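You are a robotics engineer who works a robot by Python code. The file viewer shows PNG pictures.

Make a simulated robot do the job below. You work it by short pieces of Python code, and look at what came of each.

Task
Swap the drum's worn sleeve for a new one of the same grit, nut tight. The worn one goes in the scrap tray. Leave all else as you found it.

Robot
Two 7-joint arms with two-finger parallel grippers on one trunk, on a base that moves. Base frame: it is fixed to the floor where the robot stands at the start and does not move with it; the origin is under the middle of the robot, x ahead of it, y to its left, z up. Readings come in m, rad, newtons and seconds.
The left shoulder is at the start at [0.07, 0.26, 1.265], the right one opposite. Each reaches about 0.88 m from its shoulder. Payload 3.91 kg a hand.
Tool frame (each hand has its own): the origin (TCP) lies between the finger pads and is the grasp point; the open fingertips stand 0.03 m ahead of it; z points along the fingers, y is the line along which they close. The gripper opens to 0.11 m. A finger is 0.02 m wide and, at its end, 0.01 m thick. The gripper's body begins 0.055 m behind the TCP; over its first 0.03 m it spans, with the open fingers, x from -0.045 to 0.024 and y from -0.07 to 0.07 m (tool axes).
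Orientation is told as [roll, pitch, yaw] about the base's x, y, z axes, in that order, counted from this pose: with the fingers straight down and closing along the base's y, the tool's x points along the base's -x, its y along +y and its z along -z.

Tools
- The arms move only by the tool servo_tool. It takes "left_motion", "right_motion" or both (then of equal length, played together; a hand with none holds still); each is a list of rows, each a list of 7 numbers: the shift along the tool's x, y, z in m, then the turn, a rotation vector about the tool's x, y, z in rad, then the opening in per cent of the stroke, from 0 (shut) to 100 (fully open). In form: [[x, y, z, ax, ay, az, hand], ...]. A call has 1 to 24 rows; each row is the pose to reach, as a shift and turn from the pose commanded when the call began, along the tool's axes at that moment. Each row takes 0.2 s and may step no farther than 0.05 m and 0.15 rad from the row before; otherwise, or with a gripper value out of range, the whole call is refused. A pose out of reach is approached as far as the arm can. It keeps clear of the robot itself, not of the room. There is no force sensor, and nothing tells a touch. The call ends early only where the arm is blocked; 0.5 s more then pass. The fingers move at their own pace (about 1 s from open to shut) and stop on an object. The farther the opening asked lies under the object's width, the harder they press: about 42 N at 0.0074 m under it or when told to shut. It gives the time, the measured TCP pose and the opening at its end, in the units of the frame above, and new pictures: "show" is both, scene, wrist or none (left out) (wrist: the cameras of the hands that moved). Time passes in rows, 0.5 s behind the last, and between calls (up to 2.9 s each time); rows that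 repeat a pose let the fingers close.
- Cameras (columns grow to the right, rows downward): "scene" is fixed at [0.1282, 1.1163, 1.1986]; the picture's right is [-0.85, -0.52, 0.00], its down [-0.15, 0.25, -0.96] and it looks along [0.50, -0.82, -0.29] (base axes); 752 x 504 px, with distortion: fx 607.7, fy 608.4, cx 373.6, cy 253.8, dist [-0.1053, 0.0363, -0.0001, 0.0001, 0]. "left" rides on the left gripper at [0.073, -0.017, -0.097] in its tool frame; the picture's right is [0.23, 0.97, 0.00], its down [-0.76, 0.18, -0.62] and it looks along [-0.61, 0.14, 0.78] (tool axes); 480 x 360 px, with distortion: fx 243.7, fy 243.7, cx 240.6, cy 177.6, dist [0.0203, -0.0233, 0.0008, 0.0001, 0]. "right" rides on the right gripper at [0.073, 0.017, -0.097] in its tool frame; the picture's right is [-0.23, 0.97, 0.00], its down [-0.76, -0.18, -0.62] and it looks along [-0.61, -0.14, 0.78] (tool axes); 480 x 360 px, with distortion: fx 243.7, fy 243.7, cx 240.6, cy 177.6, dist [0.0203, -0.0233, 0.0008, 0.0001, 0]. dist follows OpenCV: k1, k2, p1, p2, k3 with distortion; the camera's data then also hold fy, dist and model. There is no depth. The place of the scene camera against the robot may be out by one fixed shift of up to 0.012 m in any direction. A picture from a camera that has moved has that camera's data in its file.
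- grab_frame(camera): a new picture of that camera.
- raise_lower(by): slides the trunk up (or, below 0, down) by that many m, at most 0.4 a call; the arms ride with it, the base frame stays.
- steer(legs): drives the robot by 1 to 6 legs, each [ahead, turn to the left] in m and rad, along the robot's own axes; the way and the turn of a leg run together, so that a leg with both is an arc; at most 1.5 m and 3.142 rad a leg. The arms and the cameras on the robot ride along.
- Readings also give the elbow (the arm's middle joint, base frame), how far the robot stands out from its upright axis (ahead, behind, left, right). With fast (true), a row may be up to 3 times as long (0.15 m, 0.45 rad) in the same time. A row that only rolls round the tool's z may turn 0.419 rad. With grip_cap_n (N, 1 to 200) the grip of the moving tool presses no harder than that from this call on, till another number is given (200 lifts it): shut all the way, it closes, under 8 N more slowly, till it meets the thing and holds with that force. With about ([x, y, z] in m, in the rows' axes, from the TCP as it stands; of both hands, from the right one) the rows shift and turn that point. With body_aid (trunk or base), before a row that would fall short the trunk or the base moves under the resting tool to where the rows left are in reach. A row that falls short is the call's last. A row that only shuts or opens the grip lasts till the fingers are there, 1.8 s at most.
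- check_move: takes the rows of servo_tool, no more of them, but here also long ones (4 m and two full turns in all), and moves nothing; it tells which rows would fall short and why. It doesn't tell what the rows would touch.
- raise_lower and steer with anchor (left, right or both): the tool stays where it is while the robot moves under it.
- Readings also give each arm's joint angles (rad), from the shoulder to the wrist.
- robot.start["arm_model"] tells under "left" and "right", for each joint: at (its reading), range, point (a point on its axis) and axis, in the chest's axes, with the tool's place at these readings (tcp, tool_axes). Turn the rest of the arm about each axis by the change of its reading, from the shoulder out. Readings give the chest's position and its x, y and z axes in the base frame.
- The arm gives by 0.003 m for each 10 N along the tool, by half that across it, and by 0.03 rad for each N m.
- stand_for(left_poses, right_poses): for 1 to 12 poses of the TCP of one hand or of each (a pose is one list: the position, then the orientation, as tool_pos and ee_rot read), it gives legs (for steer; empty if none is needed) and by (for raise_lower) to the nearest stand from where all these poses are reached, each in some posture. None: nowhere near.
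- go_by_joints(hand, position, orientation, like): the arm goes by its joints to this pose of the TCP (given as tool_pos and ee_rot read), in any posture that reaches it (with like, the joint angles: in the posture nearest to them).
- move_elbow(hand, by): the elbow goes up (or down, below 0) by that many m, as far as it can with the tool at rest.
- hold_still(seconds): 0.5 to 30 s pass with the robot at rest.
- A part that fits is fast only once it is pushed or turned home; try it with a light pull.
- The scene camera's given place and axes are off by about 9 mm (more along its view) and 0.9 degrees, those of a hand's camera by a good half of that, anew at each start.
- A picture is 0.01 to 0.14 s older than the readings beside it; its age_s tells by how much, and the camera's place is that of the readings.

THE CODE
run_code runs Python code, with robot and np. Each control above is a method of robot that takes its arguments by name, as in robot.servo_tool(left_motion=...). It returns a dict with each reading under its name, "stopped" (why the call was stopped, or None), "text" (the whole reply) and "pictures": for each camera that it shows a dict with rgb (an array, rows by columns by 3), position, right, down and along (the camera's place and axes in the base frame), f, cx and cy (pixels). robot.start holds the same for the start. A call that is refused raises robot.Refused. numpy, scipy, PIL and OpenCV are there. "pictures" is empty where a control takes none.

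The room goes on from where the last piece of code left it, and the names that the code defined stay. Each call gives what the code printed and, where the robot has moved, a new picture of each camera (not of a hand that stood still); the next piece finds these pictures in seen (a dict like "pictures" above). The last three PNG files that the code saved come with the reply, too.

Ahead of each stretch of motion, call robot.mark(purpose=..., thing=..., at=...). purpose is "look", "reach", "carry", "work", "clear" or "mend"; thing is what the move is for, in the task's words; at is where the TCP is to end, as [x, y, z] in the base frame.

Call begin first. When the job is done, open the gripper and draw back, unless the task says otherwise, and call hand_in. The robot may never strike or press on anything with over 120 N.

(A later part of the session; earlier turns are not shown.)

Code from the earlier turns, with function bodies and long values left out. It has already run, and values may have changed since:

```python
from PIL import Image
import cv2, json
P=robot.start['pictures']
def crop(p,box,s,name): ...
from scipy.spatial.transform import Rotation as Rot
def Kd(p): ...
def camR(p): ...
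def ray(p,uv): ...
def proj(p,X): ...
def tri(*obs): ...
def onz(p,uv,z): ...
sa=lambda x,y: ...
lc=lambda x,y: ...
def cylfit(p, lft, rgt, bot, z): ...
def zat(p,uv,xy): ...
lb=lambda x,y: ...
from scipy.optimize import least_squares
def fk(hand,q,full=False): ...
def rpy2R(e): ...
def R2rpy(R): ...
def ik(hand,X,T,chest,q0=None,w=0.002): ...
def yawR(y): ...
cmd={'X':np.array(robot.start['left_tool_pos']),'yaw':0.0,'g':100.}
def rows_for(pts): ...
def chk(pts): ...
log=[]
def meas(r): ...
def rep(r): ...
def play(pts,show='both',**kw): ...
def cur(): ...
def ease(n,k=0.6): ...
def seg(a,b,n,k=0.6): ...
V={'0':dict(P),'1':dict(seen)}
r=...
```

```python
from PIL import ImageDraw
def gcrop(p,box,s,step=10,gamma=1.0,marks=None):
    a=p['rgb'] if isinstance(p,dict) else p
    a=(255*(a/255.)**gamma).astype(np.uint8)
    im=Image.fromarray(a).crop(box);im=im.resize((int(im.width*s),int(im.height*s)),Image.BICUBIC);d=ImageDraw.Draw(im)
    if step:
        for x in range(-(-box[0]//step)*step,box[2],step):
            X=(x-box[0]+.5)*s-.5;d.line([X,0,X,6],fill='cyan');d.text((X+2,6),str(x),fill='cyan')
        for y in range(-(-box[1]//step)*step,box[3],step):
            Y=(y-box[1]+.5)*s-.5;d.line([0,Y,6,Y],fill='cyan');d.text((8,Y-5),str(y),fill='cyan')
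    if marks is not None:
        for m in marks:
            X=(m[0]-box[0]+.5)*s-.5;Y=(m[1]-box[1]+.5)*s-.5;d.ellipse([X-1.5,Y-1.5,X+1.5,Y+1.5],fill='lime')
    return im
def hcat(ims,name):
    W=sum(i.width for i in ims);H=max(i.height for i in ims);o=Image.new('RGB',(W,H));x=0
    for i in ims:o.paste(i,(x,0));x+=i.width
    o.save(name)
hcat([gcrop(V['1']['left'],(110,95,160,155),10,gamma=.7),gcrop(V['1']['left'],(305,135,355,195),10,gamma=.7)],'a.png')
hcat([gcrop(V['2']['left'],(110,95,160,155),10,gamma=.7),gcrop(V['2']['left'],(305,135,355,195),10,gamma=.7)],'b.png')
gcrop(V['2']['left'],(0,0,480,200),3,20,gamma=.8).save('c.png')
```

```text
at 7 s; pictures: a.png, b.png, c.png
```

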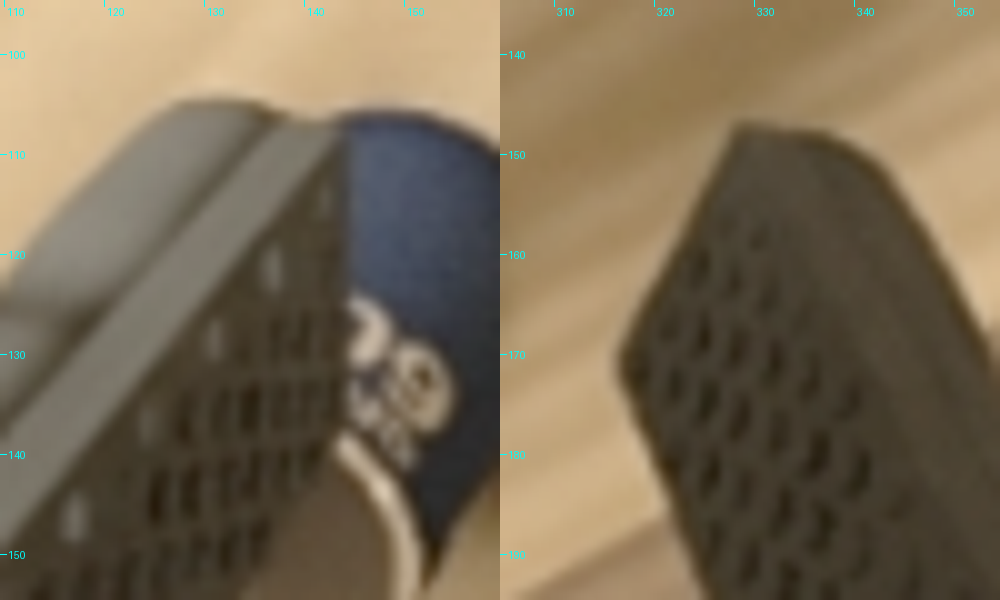

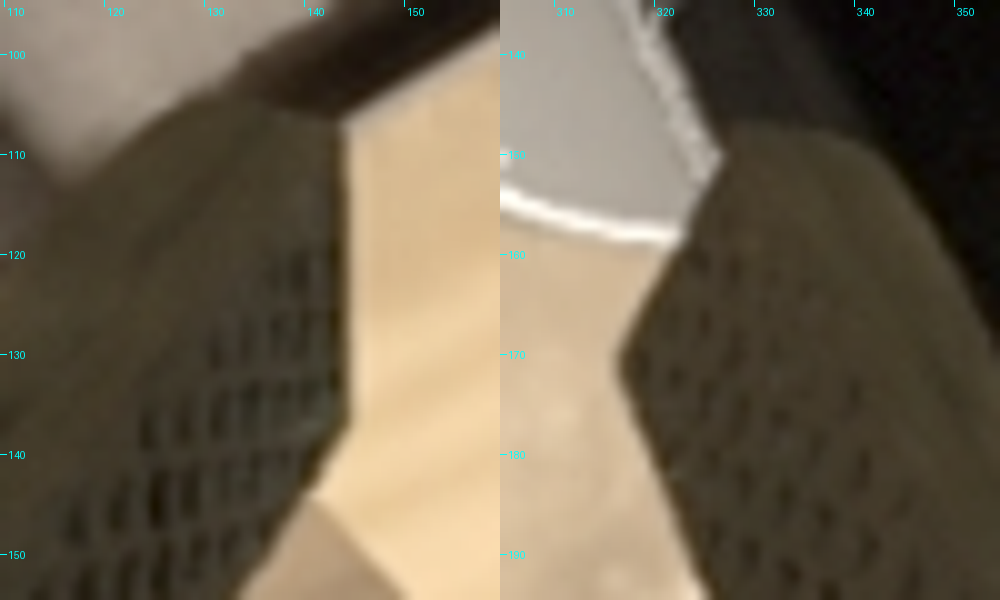

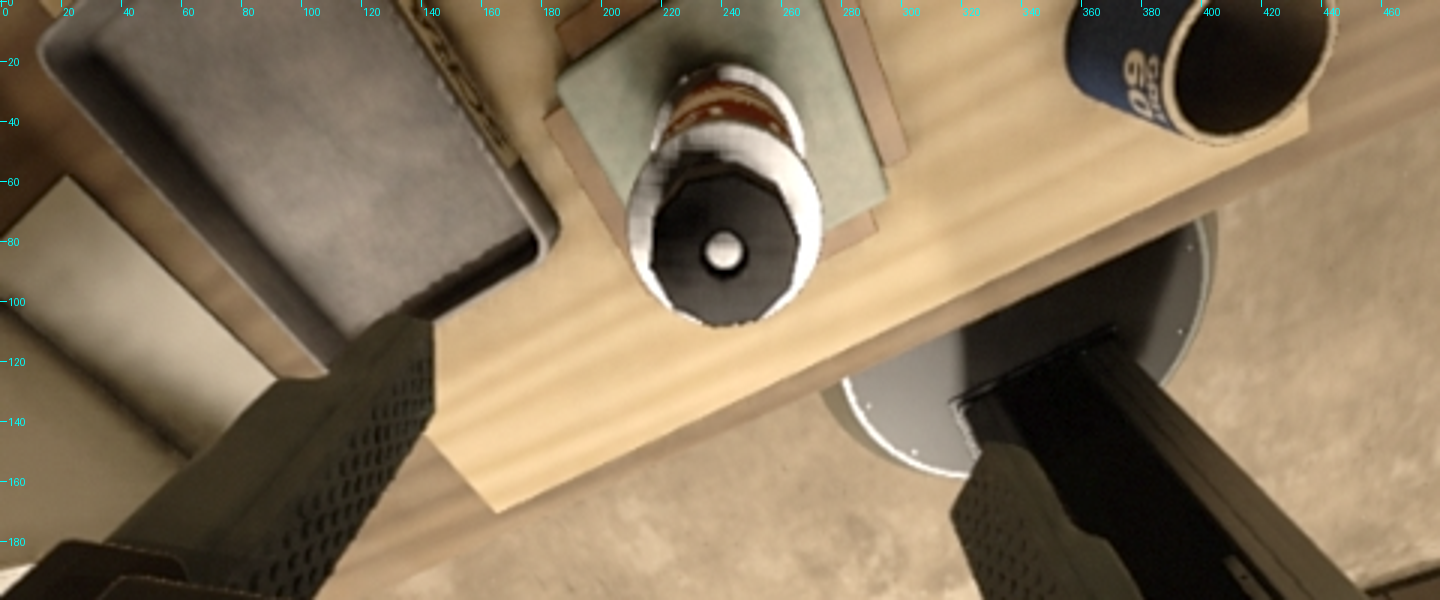

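```python
def cp(box,s): return lambda x,y:(box[0]+(x+.5)/s-.5,box[1]+(y+.5)/s-.5)
# nominal mount from readings
def mount(r,p):
    X,e,_=meas(r);T=rpy2R(e);return T.T@(p['position']-X),camR(p)@T
print(mount(robot.start,P['left']),mount(log[1]['r'],V['2']['left']))
mp,mR=mount(robot.start,P['left'])
def toolpose(p):
    T=camR(p).T@mR;return p['position']-T@mp,T
v1=cp((180,0),7);v1b=cp((0,0),2.5);v2=cp((170,10),6);v2b=cp((0,0),3);v0=cp((0,30),4.5)
obs={
 '0':dict(nut=v0(88,633),cF_p=v0(563,193),cF_m=v0(252,109),cL_m=v0(640,281),cR_m=v0(184,168),bd_mp=lc(650,174)),
 '1':dict(nut=v1(428,853),stud=v1(428,849),cF_p=v1(364,58),cF_m=v1(49,410),cL_m=v1(550,68),cL_p=v1(823,462),cR_m=v1(59,578),cB_p=v1(791,622),bd_mm=v1b(228,281),bd_pp=v1b(1148,267)),
 '2':dict(nut=v2(429,447),stud=v2(429,440),cL_p=v2(67,179),cF_m=v2(738,398),cR_m=v2(801,250),bd_mp=v2b(497,514),bd_mm=v2b(1309,131)),
}
tips=[((0.01,-0.055,0.03),(144.2,106.8)),((-0.01,-0.055,0.03),(144.6,137.3)),((0.01,0.055,0.03),(328.3,146.4)),((-0.01,0.055,0.03),(316.0,171.0))]
KL,DL=Kd(P['left'])
def projT(Xt,c):
    Xc=(np.atleast_2d(Xt)-(mp+c[:3]))@(Rot.from_rotvec(c[3:6]).as_matrix()@mR).T
    return cv2.projectPoints(Xc,np.zeros(3),np.zeros(3),KL,DL)[0][:,0]
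def BA(obs,pics,verbose=True):
    names=sorted({n for v in obs.values() for n in v if sum(n in w for w in obs.values())>1});vs=list(obs)
    X0=[tri(*[(pics[v],obs[v][n]) for v in vs if n in obs[v]])[0] for n in names]
    tp={v:toolpose(pics[v]) for v in vs}
    def f(x):
        c=x[:6];tw,tz,ty=x[6:9];d=x[9:9+6*len(vs)].reshape(-1,6);X=x[9+6*len(vs):].reshape(-1,3);res=[c[:3]/0.003,c[3:]/0.006,[tw/0.001,tz/0.001,ty/0.0005]]
        for t,uv in tips:
            t=np.array([t[0]+np.sign(t[0])*tw,t[1]+np.sign(t[1])*ty,t[2]+tz]);res.append((projT(t,c)[0]-uv)/0.5)
        for i,v in enumerate(vs):
            o,T=tp[v];o=o+d[i,:3];T=Rot.from_rotvec(d[i,3:]).as_matrix()@T;res+=[d[i,:3]/0.001,d[i,3:]/0.0025]
            for n,uv in obs[v].items():
                if n in names: res.append((projT(T.T@(X[names.index(n)]-o),c)[0]-uv)/0.5)
        return np.concatenate(res)
    s=least_squares(f,np.r_[np.zeros(9+6*len(vs)),np.ravel(X0)],x_scale=0.001)
    sd=np.sqrt(np.diag(np.linalg.inv(s.jac.T@s.jac)))
    X=dict(zip(names,s.x[9+6*len(vs):].reshape(-1,3)))
    if verbose:
        print('cost',2*s.cost,'dof',len(s.fun)-len(s.x),'cam',s.x[:9],sd[:6]);print(s.x[9:9+6*len(vs)].reshape(-1,6))
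        for n in X:print(n,X[n])
    return s.x[:6],X
pics={k:V[k]['left'] for k in V}
cc,FX=BA(obs,pics)
for k in ['1','2']:
    o,T=toolpose(pics[k]);print(o)
```

```text
(array([ 0.0726, -0.0178, -0.0961]), array([[ 0.2263,  0.974 ,  0.0023],
       [-0.7612,  0.1784, -0.6234],
       [-0.6077,  0.1393,  0.7819]])) (array([ 0.0734, -0.0168, -0.0977]), array([[ 0.2257,  0.9742,  0.0003],
       [-0.7621,  0.1768, -0.6228],
       [-0.6068,  0.1403,  0.7824]]))
cost 22.846648012264854 dof 23 cam [ 0.0011  0.0041 -0.0036 -0.006   0.008   0.0028 -0.0003  0.0004  0.0001] [0.0007 0.0005 0.0013 0.0029 0.0026 0.0021]
[[-0.0002 -0.0006  0.0003 -0.0013  0.001  -0.    ]
 [-0.0011 -0.0005  0.0001 -0.0003  0.0001 -0.0015]
 [ 0.0013  0.0012 -0.0004  0.0012 -0.0012  0.001 ]]
bd_mm [ 0.5196 -0.0459  0.8592]
bd_mp [0.5366 0.37   0.8574]
cF_m [0.5738 0.1189 0.865 ]
cF_p [0.578  0.1997 0.8622]
cL_m [0.6004 0.2204 0.8599]
cL_p [0.6799 0.2161 0.8679]
cR_m [0.594  0.0966 0.8657]
nut [0.6372 0.1565 1.0119]
stud [0.6375 0.1563 1.0105]
[0.6248 0.1683 1.1091]
[0.6209 0.1658 1.0949]
at 7 s; pictures: none, as the robot has not moved
```

```python
mp=np.array([0.073,-0.017,-0.097])
U,_,Vt=np.linalg.svd(np.array([[0.2267,0.974,0.0],[-0.7617,0.1773,-0.6232],[-0.607,0.1413,0.782]]));mR=U@Vt
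cc,FX=BA(obs,pics)
def lcam(o,T,c=None):
    c=cc if c is None else c
    Rm=Rot.from_rotvec(c[3:6]).as_matrix()@mR@T.T
    q=dict(P['left']);q.update(position=o+T@(mp+c[:3]),right=Rm[0],down=Rm[1],along=Rm[2]);return q
def fixcam(p):
    q=lcam(*toolpose(p));q['rgb']=p['rgb'];return q
def polyang(p,uvs,z):
    W=np.array([onz(p,u,z) for u in uvs])[:,:2]
    A=np.c_[2*W,np.ones(len(W))];s=np.linalg.lstsq(A,(W**2).sum(1),rcond=None)[0];c=s[:2];r=np.sqrt(s[2]+c@c)
    a=np.arctan2(*(W-c).T[::-1]);return c,r,np.degrees(a),np.degrees(np.angle(np.exp(10j*a).mean()))/10
print(polyang(fixcam(pics['2']),[v2(*q) for q in [(581,422),(555,525),(279,468),(291,378),(345,303),(443,285),(535,322)]],1.012))
print(polyang(fixcam(pics['1']),[v1(*q) for q in [(281,830),(287,912),(352,972),(578,878),(570,790),(505,722),(412,703),(325,740)]],1.012))
hcat([gcrop(V['1']['scene'],(370,70,480,280),4.5,20),gcrop(V['2']['scene'],(370,70,480,280),4.5,20)],'a.png')
hcat([gcrop(V['1']['left'],(205,85,277,150),9,10,gamma=.6),gcrop(V['2']['left'],(205,45,277,115),9,10,gamma=.6)],'b.png')
```

```text
cost 16.287422149063598 dof 23 cam [ 0.0005  0.003  -0.0028 -0.0059  0.0075  0.0032 -0.0003  0.0003  0.0001] [0.0007 0.0005 0.0013 0.0029 0.0026 0.0021]
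[[-0.0002 -0.0005  0.0003 -0.0012  0.001   0.0001]
 [-0.0004  0.0002  0.0001 -0.     -0.0002 -0.0014]
 [ 0.0006  0.0003 -0.0004  0.001  -0.0009  0.0009]]
bd_mm [ 0.5202 -0.0448  0.8603]
bd_mp [0.5368 0.3689 0.8583]
cF_m [0.5739 0.1191 0.866 ]
cF_p [0.578  0.1995 0.8633]
cL_m [0.6003 0.2202 0.861 ]
cL_p [0.6795 0.2159 0.8688]
cR_m [0.5941 0.097  0.8667]
nut [0.637  0.1566 1.0121]
stud [0.6373 0.1564 1.0106]
(array([0.6361, 0.1563]), np.float64(0.01844977277265125), array([-111.329 , -151.6657,   67.0767,   33.331 ,    0.2174,  -35.6581,
        -71.4922]), np.float64(-2.4391630015638457))
(array([0.6379, 0.1563]), np.float64(0.01906781879688223), array([-144.5118, -110.7779,  -75.53  ,   36.7303,   72.3616,  107.7895,
        141.5915,  175.7363]), np.float64(-1.5724850773255192))
at 7 s; pictures: a.png, b.png
```

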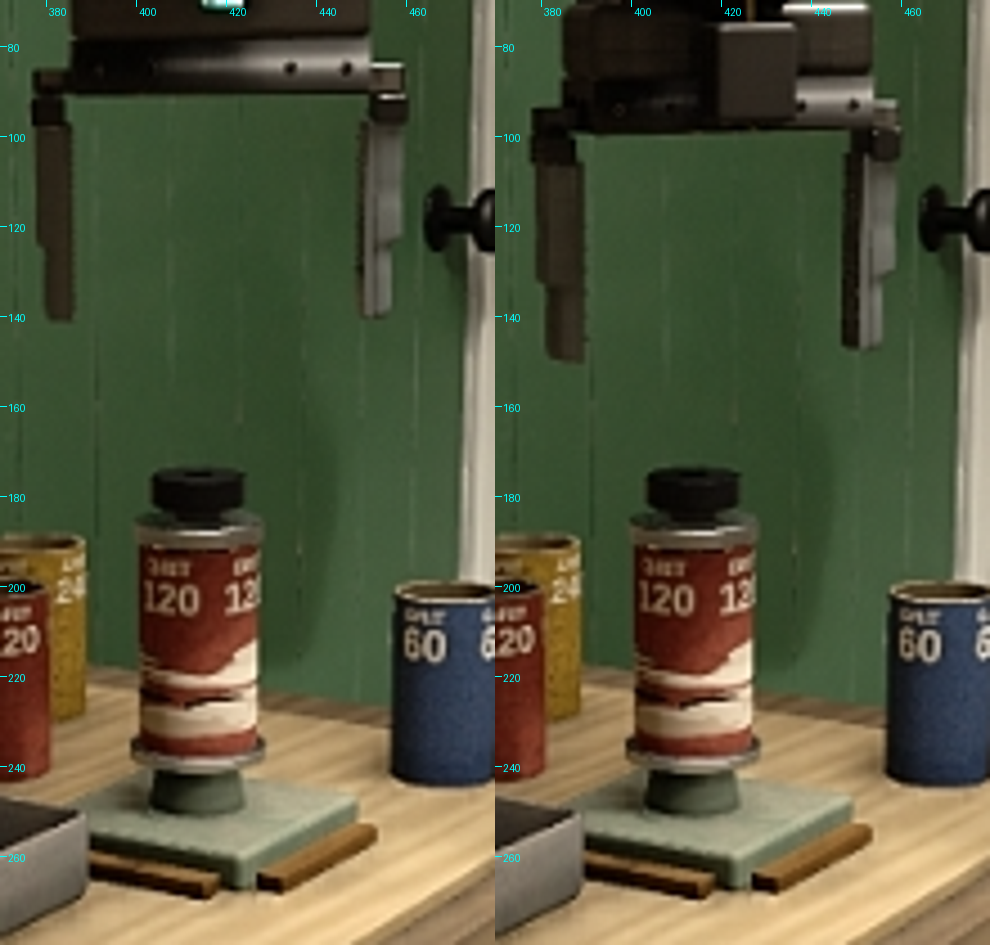

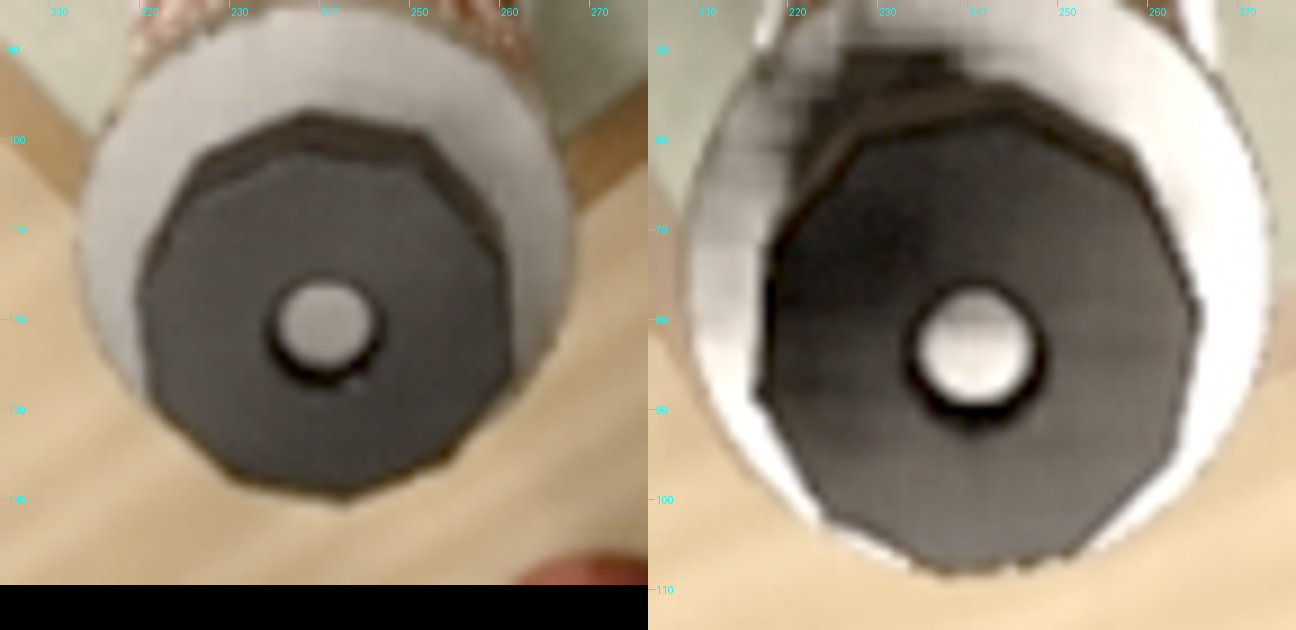

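```python
for k,c in [('1',[0.624,0.17,1.11]),('2',[0.624,0.17,1.095])]:
    o,T=toolpose(pics[k]);print(o-c,R2rpy(T))
cmd['X']=cmd['X']+[-0.0015,-0.002,-0.001]   # true place of the commanded pose
D=np.array([0.637,0.1565])
robot.mark(purpose='reach',thing='nut',at=[0.637,0.1565,1.028])
r=play(seg(cur(),[*D,1.048,-5.69,60],8),fast=True)
V['3']=r['pictures']
q=fixcam(V['3']['left'])
hcat([gcrop(V['3']['left'],(170,90,310,220),6,10,gamma=.7,marks=np.r_[proj(q,[*D,1.012]),projT([0,0,0.036],cc)]),gcrop(V['3']['scene'],(380,130,450,260),6,10)],'a.png')
```

```text
[ 0.0003 -0.0026 -0.0017] [ 0.0004  0.0045 -0.998 ]
[-0.0028 -0.0031 -0.0009] [-0.0034 -0.0016  2.378 ]
t 8.6 stopped None pos [0.634, 0.1565, 1.0472] rot [-0.001, -0.003, 0.591] gap 0.0663 
 q [2.091, 0.298, -2.218, 1.962, -0.951, 0.286, -2.529] chest [0.1485, -0.0021, 1.2639] 
 cmd {'X': array([0.637 , 0.1565, 1.048 ]), 'yaw': -5.69, 'g': 60.0}
at 9 s; pictures: scene, left, a.png
```

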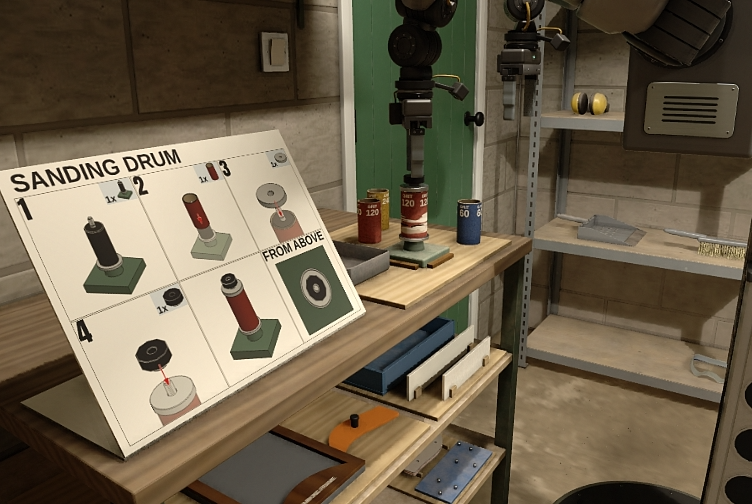

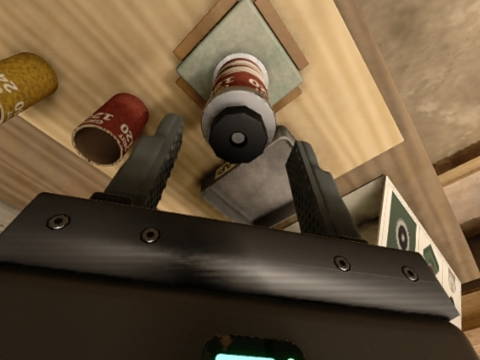

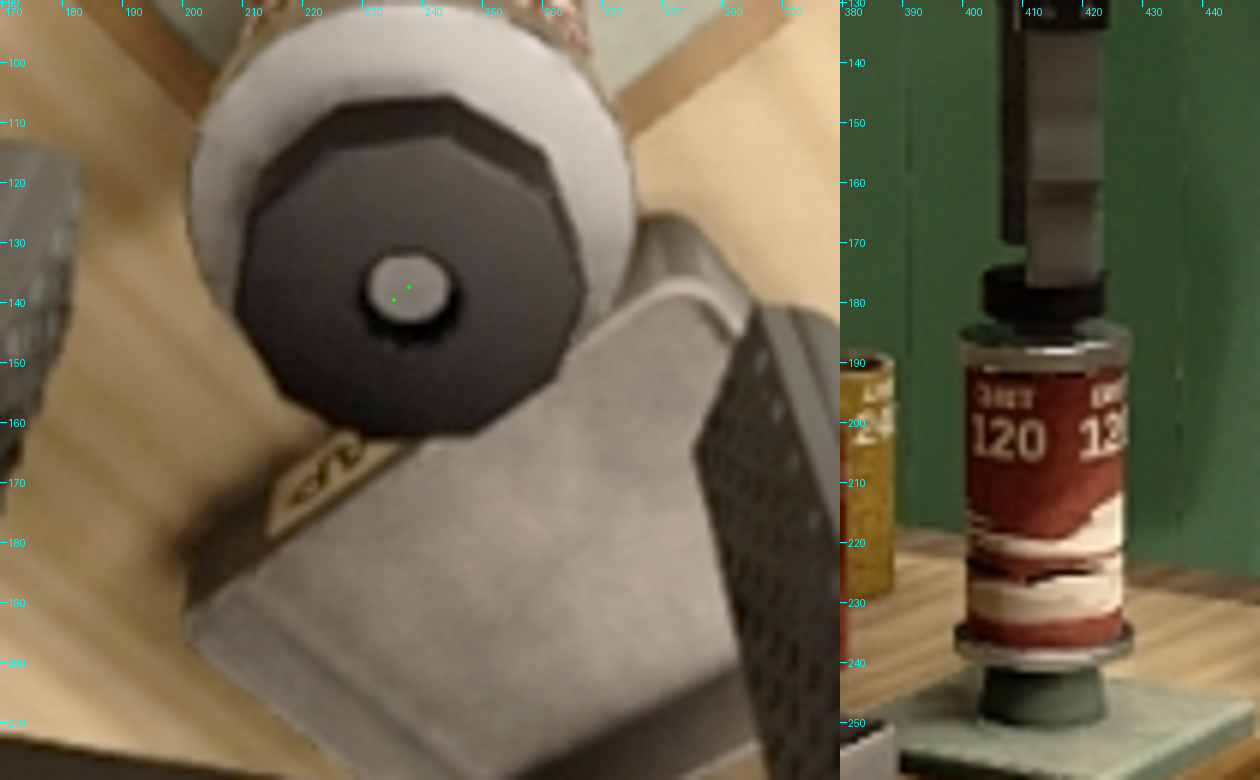

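```python
pics['3']=V['3']['left']
print(proj(q,[*D,1.012]),projT([0,0,0.036],cc))
gcrop(V['3']['left'],(160,0,320,130),7,10,gamma=.8,marks=proj(q,[FX[n] for n in FX])).save('a.png')
gcrop(V['3']['left'],(0,0,480,200),3,20,gamma=.8,marks=proj(q,[FX[n] for n in FX])).save('b.png')
gcrop(V['3']['scene'],(395,155,435,200),20,5,gamma=.6).save('c.png')
```

```text
[[235.3198 139.5323]] [[237.7808 137.3604]]
at 9 s; pictures: a.png, b.png, c.png
```

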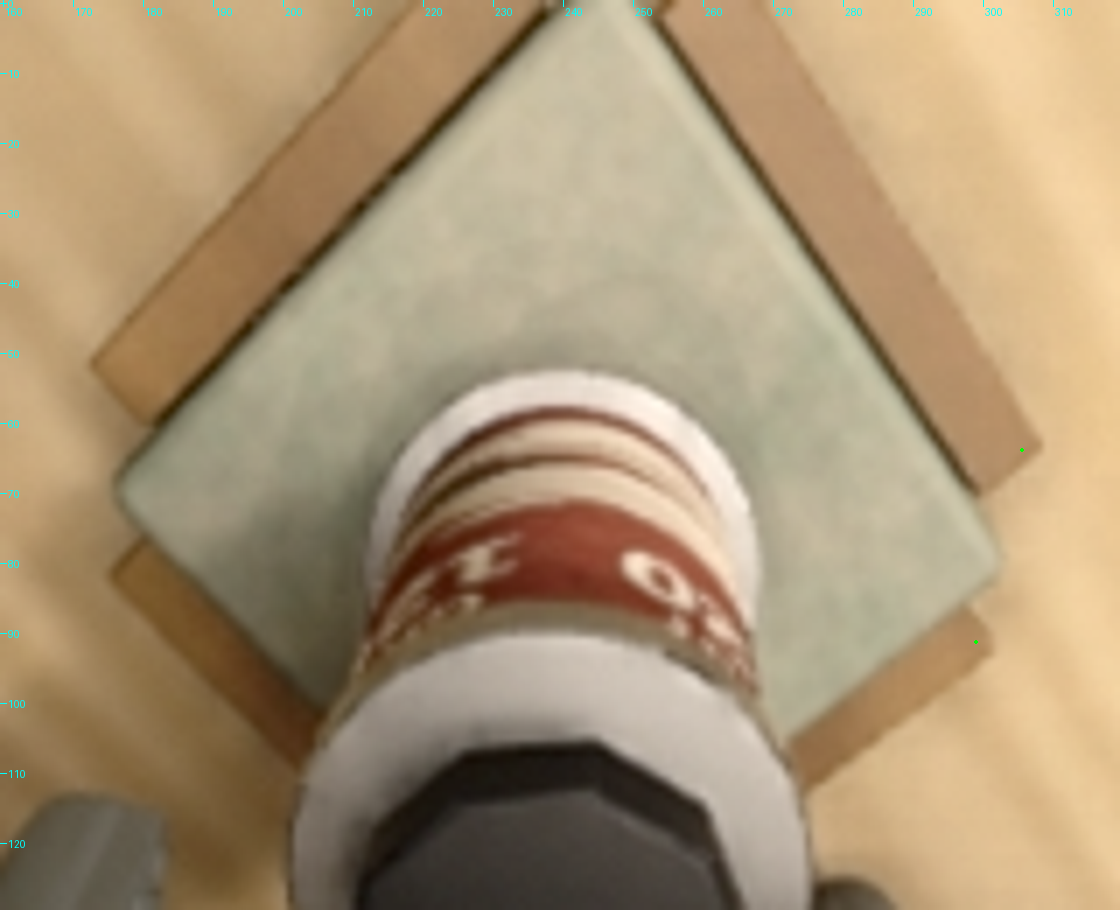

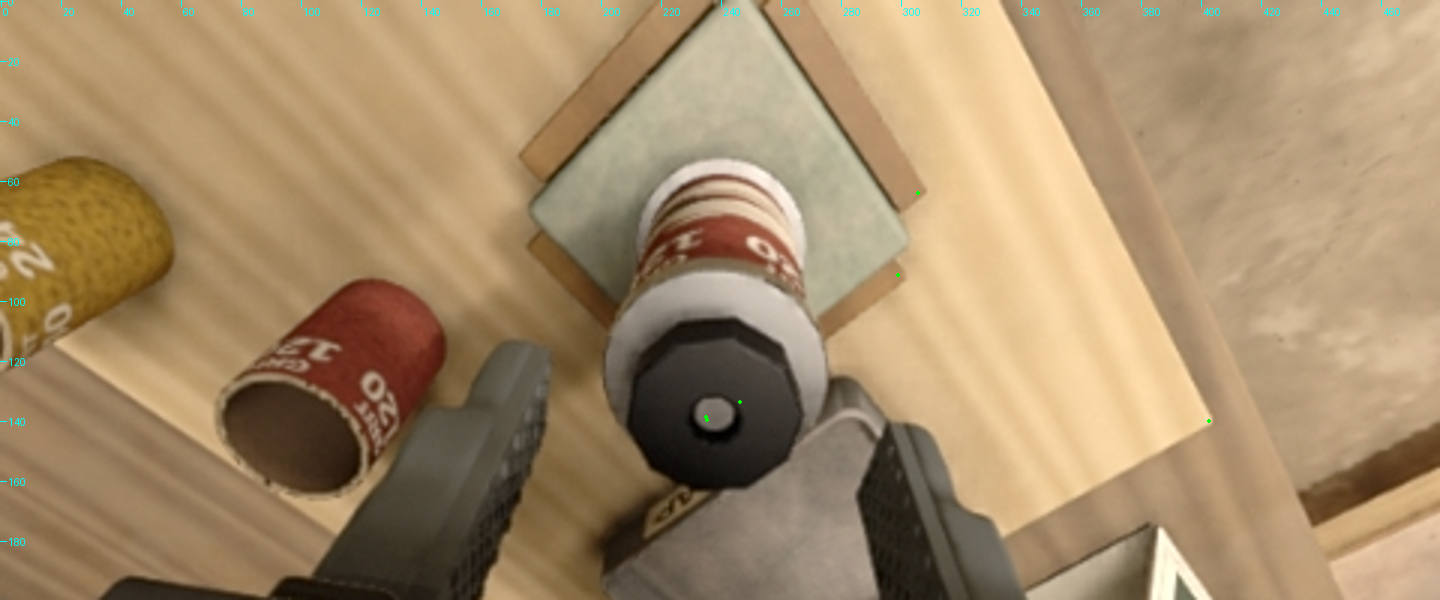

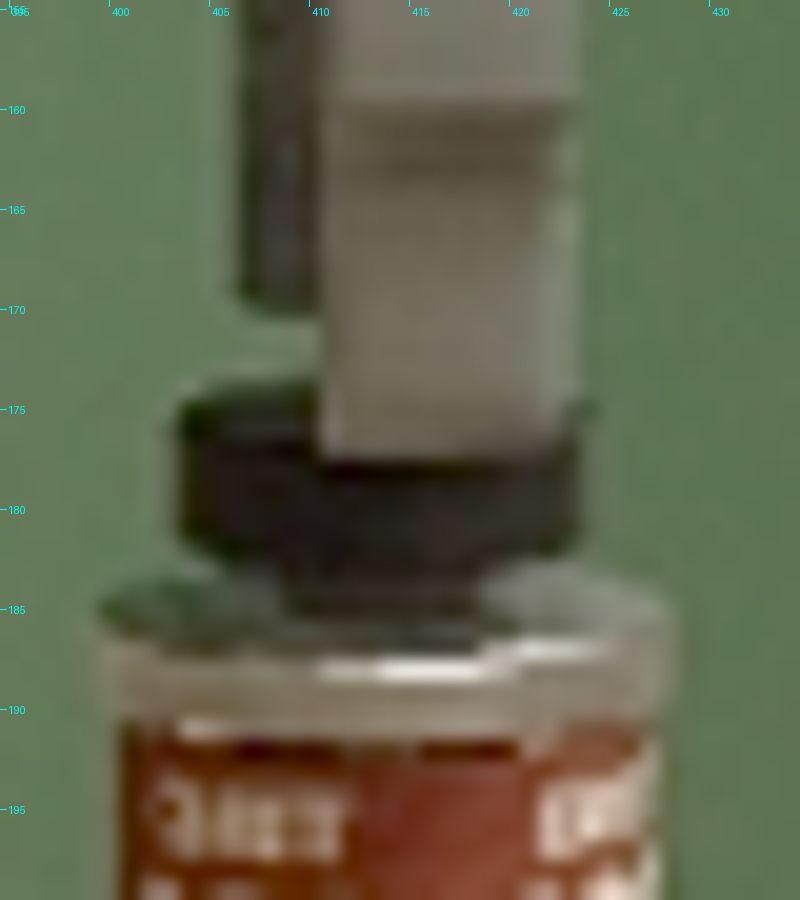

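```python
g1=robot.grab_frame(camera='scene');g2=robot.grab_frame(camera='left');print(g2['text'])
s3=g1['pictures']['scene'];l3=g2['pictures']['left']
v3=cp((160,0),7);v3b=cp((0,0),3)
obs['3']=dict(nut=(238.0,139.0),cF_m=v3(1043,445),cF_p=None,cR_p=v3(90,364),cB_m=v3(108,575),cL_m=None,bd_mp=v3b(1212,425))
print({n:proj(q,FX[n])[0].round(1) for n in FX})
hcat([gcrop(s3,(395,130,435,200),12,5,gamma=.6),gcrop(l3,(170,100,310,180),6,10,gamma=.6)],'a.png')
print(np.abs(l3['rgb'].astype(float)-V['3']['left']['rgb']).mean(), toolpose(l3)[0], toolpose(V['3']['left'])[0])
```

```text
taken
{'bd_mm': array([193.5, -78.2]), 'bd_mp': array([402.6, 139.9]), 'cF_m': array([260.5,  -7.3]), 'cF_p': array([305.6,  63.9]), 'cL_m': array([299. ,  91.3]), 'cL_p': array([246.3, 133.6]), 'cR_m': array([227.8, -10.5]), 'nut': array([235.4, 139.7]), 'stud': array([234.9, 138.7])}
2.25220100308642 [0.6349 0.1565 1.0475] [0.6349 0.1565 1.0475]
at 9 s; pictures: a.png
```

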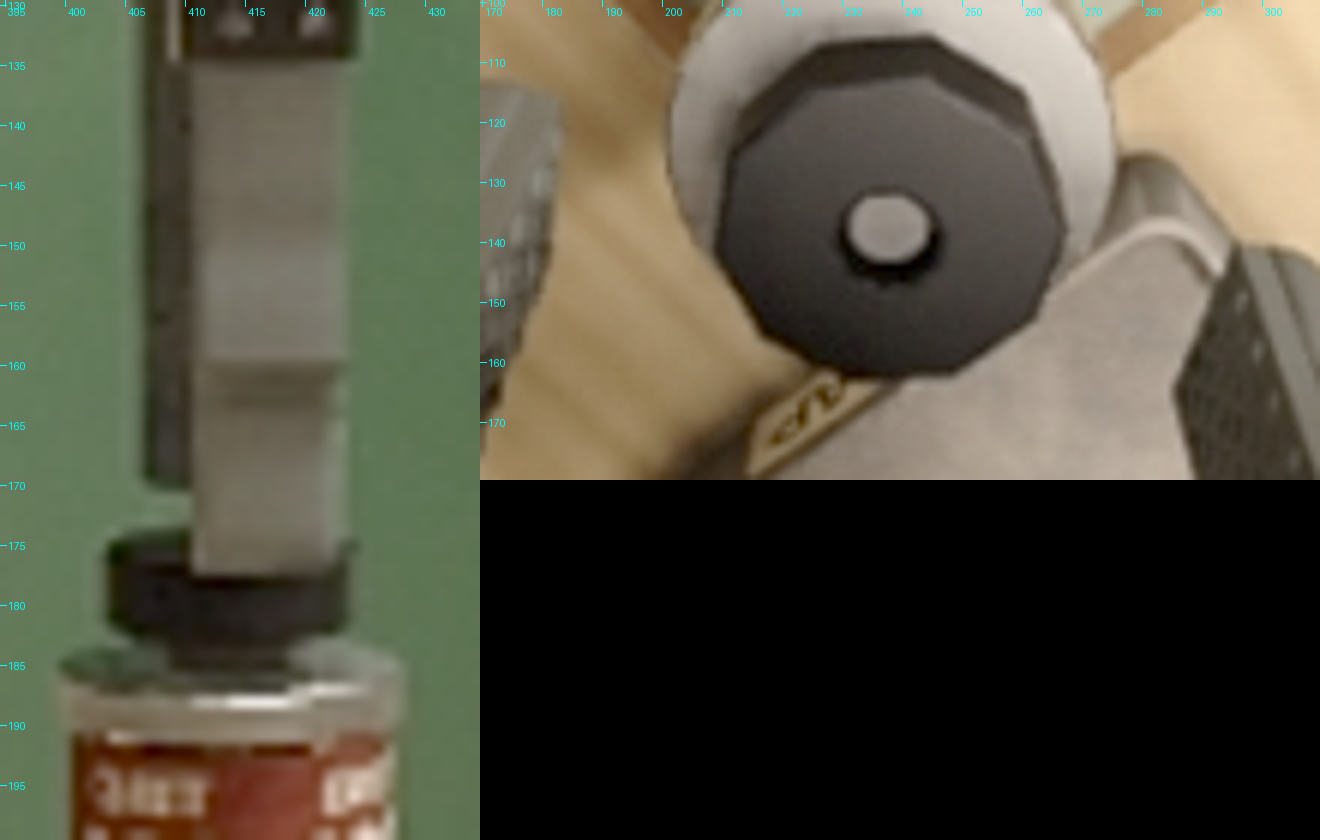

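```python
D=np.array([0.6374,0.1568]);zn=1.031
pts=seg(cur(),[*D,zn,-5.69,45],3)+[[*D,zn,-5.69,0]]
r=play(pts);V['4']=r['pictures']
robot.mark(purpose='work',thing='nut',at=[*D,zn])
r=play(seg(cur(),[*D,zn,-5.69+0.3,0],3));V['5']=r['pictures']
hcat([gcrop(V[k]['left'],(170,50,310,210),4.5,10,gamma=.6) for k in '45'],'a.png')
hcat([gcrop(V[k]['scene'],(380,140,460,275),7,10,gamma=.7) for k in '45'],'b.png')
```

```text
t 10.5 stopped None pos [0.6352, 0.1576, 1.0304] rot [-0.001, -0.003, 0.591] gap 0.0363 
 q [2.056, 0.293, -2.229, 1.957, -0.942, 0.251, -2.531] chest [0.1485, -0.0017, 1.2639] 
 cmd {'X': array([0.6374, 0.1568, 1.031 ]), 'yaw': -5.69, 'g': 0.0}
t 11.5 stopped None pos [0.6353, 0.1575, 1.0305] rot [0.0, -0.004, 0.891] gap 0.0363 
 q [2.037, 0.305, -2.196, 1.953, -0.979, 0.244, -2.238] chest [0.1485, -0.0017, 1.2639] 
 cmd {'X': array([0.6374, 0.1568, 1.031 ]), 'yaw': -5.390000000000001, 'g': 0.0}
at 12 s; pictures: scene, left, a.png, b.png
```

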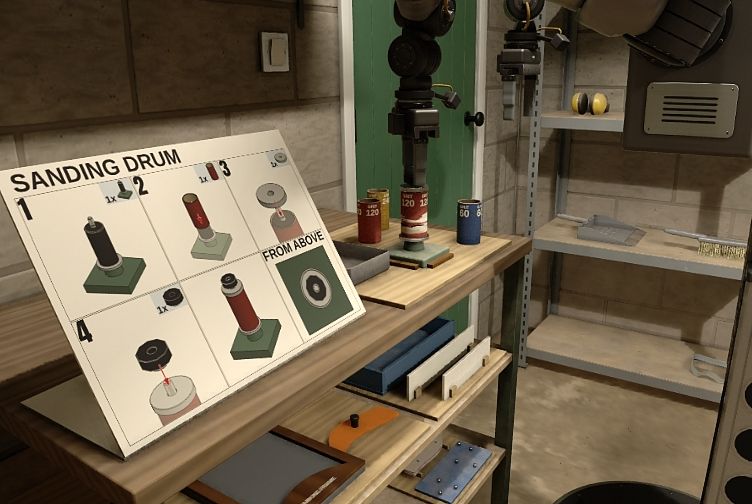

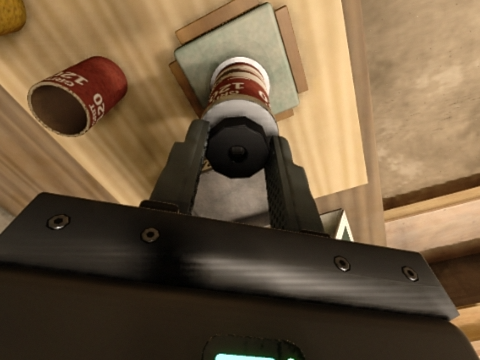

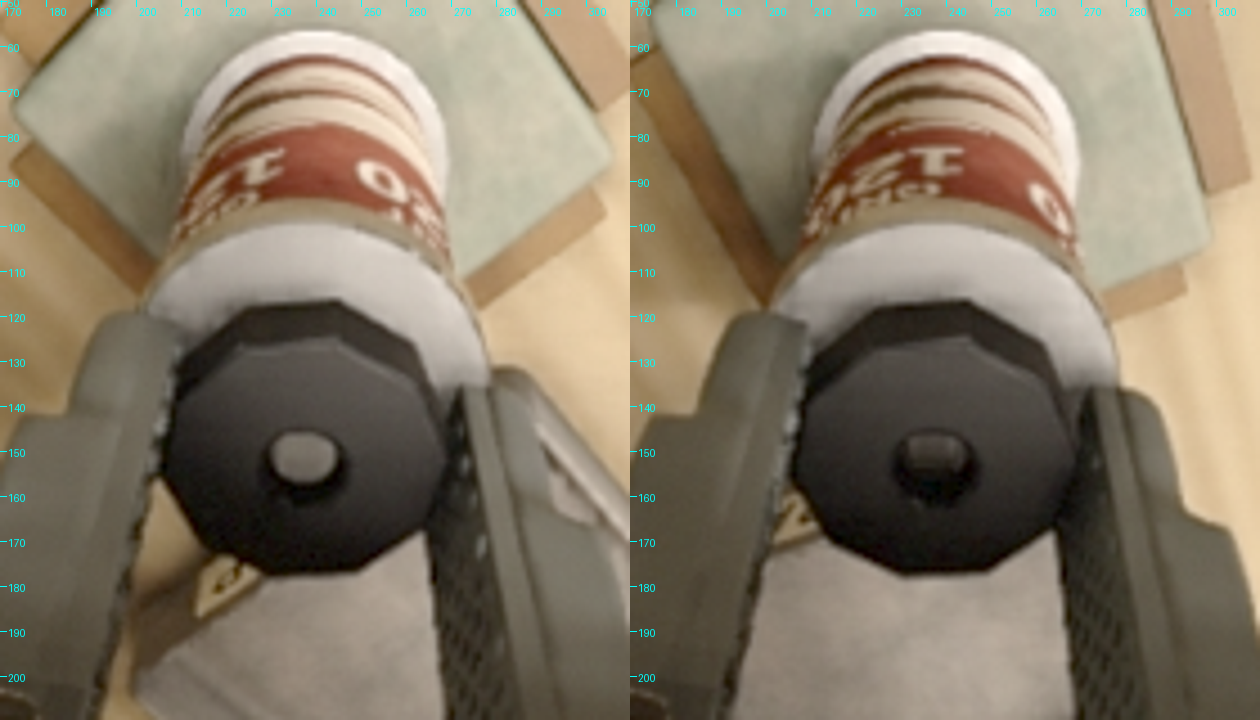

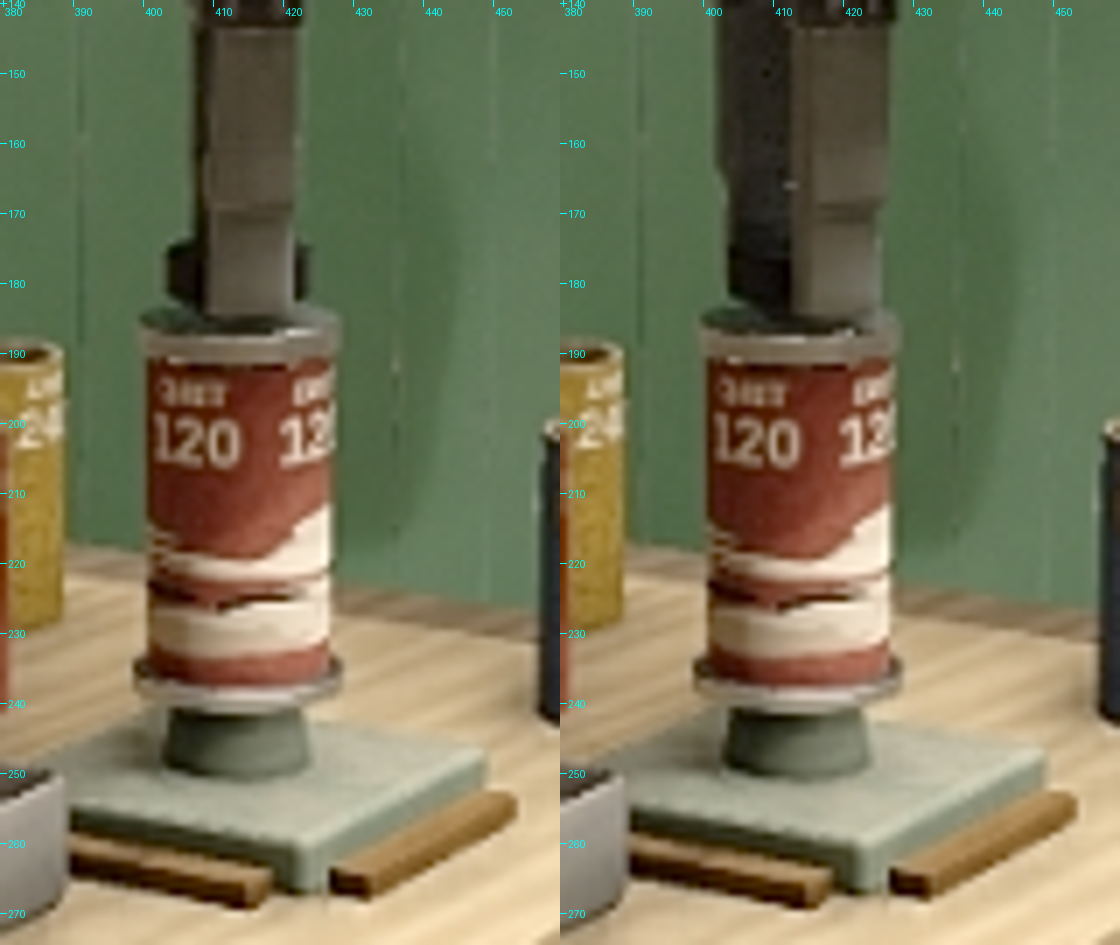

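```python
r=play(seg(cur(),[*D,zn+0.002,-0.35,0],15,k=0.3));V['6']=r['pictures']
hcat([gcrop(V[k]['left'],(170,50,310,210),4.5,10,gamma=.6) for k in '56'],'a.png')
hcat([gcrop(V[k]['scene'],(380,140,460,275),7,10,gamma=.7) for k in '56'],'b.png')
```

```text
t 15.0 stopped None pos [0.6357, 0.1572, 1.0313] rot [0.0, 0.0, -0.344] gap 0.0363 
 q [1.885, 0.384, -1.932, 1.932, -1.244, 0.188, 2.754] chest [0.1488, -0.0018, 1.2633] 
 cmd {'X': array([0.6374, 0.1568, 1.033 ]), 'yaw': -0.34999999999999964, 'g': 0.0}
at 15 s; pictures: scene, left, a.png, b.png
```

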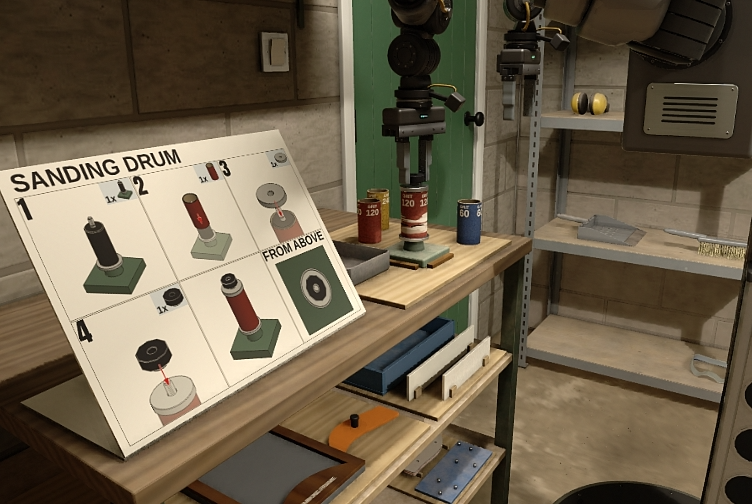

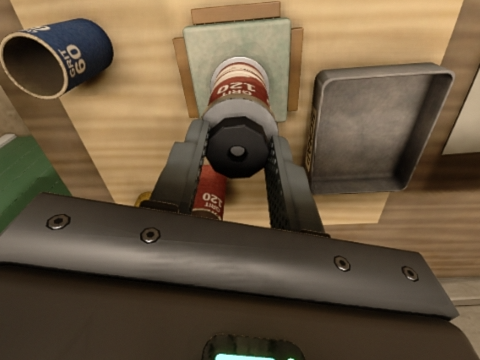

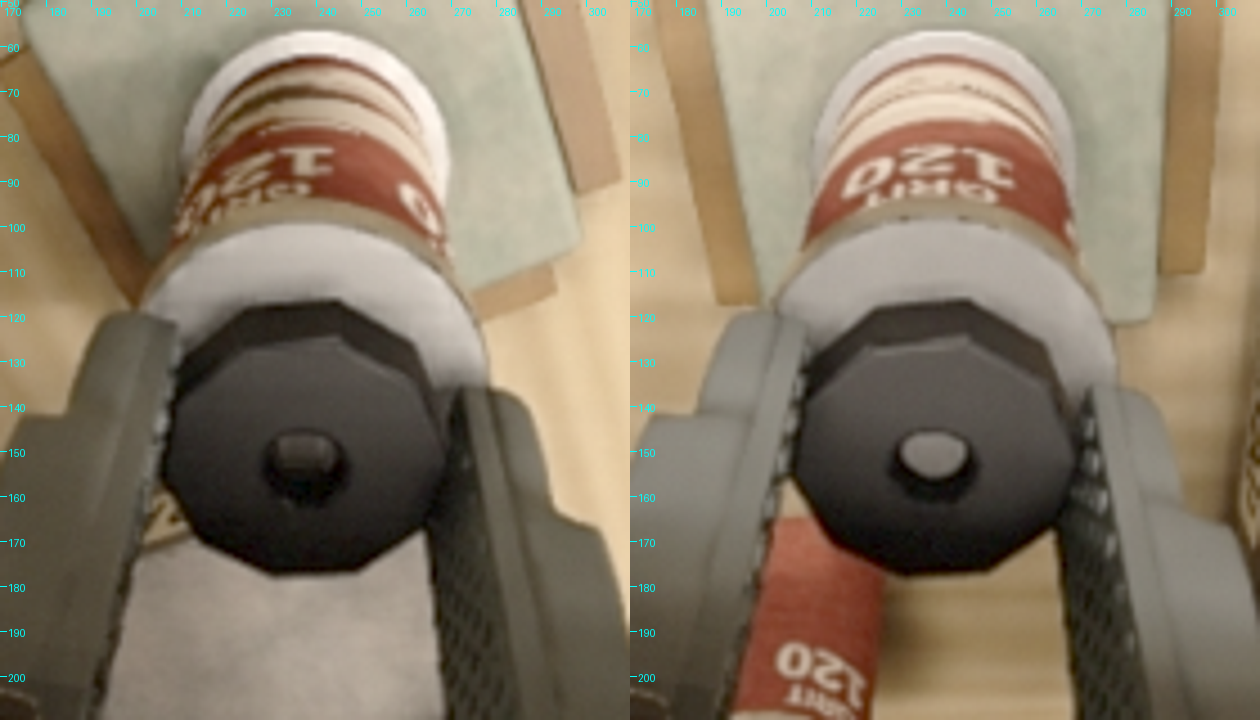

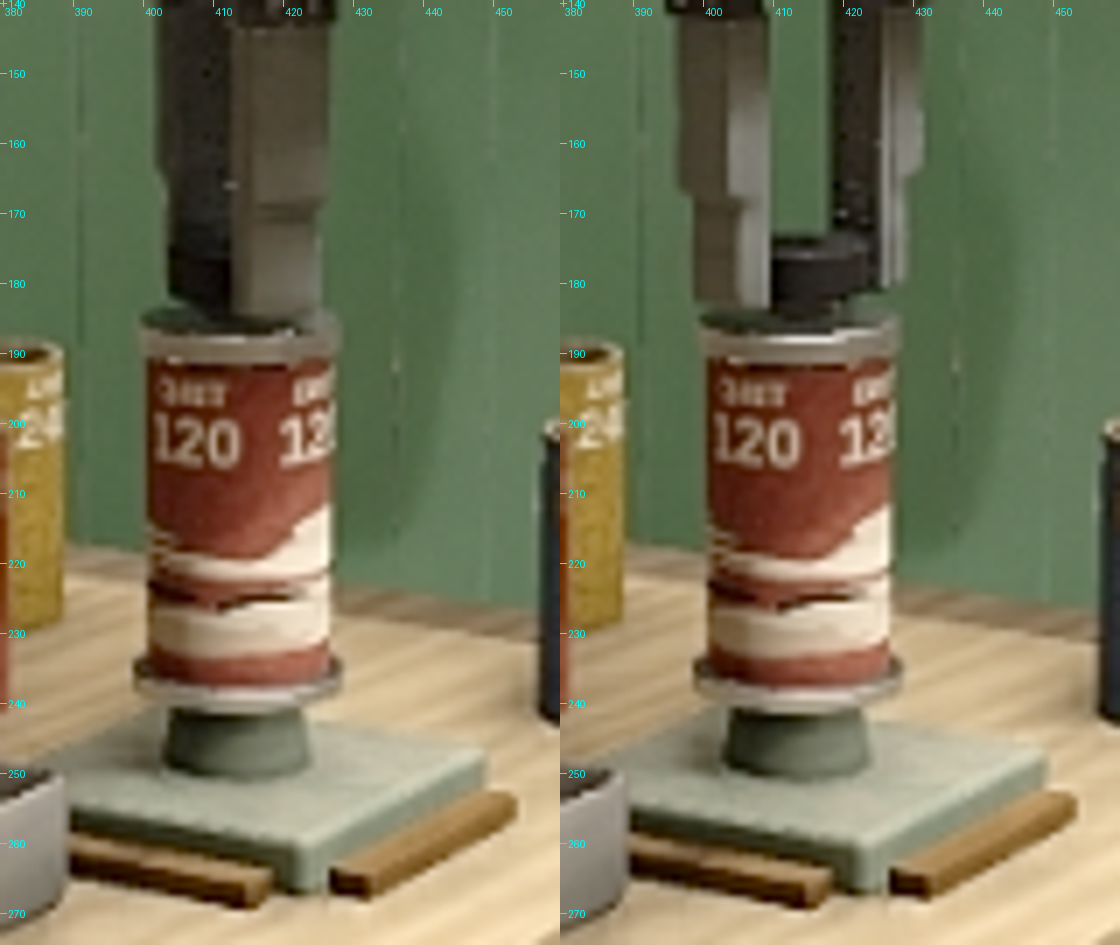

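```python
r=play(seg(cur(),[*D,zn+0.005,-0.35,0],2));V['7']=r['pictures']
hcat([gcrop(V[k]['left'],(170,50,310,210),4.5,10,gamma=.6) for k in '67'],'a.png')
hcat([gcrop(V[k]['scene'],(380,140,460,275),7,10,gamma=.7) for k in '67'],'b.png')
def shift(a,b,box):
    A=cv2.cvtColor(a['rgb'],cv2.COLOR_RGB2GRAY).astype(np.float32);B=cv2.cvtColor(b['rgb'],cv2.COLOR_RGB2GRAY).astype(np.float32)
    t=A[box[1]:box[3],box[0]:box[2]];W=np.array([[1,0,box[0]],[0,1,box[1]]],np.float32)
    c,W=cv2.findTransformECC(t,B,W,cv2.MOTION_TRANSLATION,(3,100,1e-6),None,1);return np.round([W[0,2]-box[0],W[1,2]-box[1],c],2)
for k in '4567': print(k,'sleeve',shift(V['3']['scene'],V[k]['scene'],(402,192,426,238)))
print('finger',shift(V['6']['scene'],V['7']['scene'],(392,135,435,170)),'nut',shift(V['6']['scene'],V['7']['scene'],(410,168,418,180)))
```

```text
t 15.7 stopped None pos [0.6358, 0.1572, 1.0313] rot [0.0, 0.002, -0.344] gap 0.0363 
 q [1.885, 0.384, -1.93, 1.936, -1.248, 0.188, 2.758] chest [0.1499, 0.0003, 1.2639] 
 cmd {'X': array([0.6374, 0.1568, 1.036 ]), 'yaw': -0.35, 'g': 0.0}
4 sleeve [ 0.02 -0.01  1.  ]
5 sleeve [ 0.01 -0.01  1.  ]
6 sleeve [ 0.04 -0.01  1.  ]
7 sleeve [ 0.04 -0.02  1.  ]
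finger [-0.01 -0.01  1.  ] nut [-0.02 -0.02  1.  ]
at 16 s; pictures: scene, a.png, b.png
```

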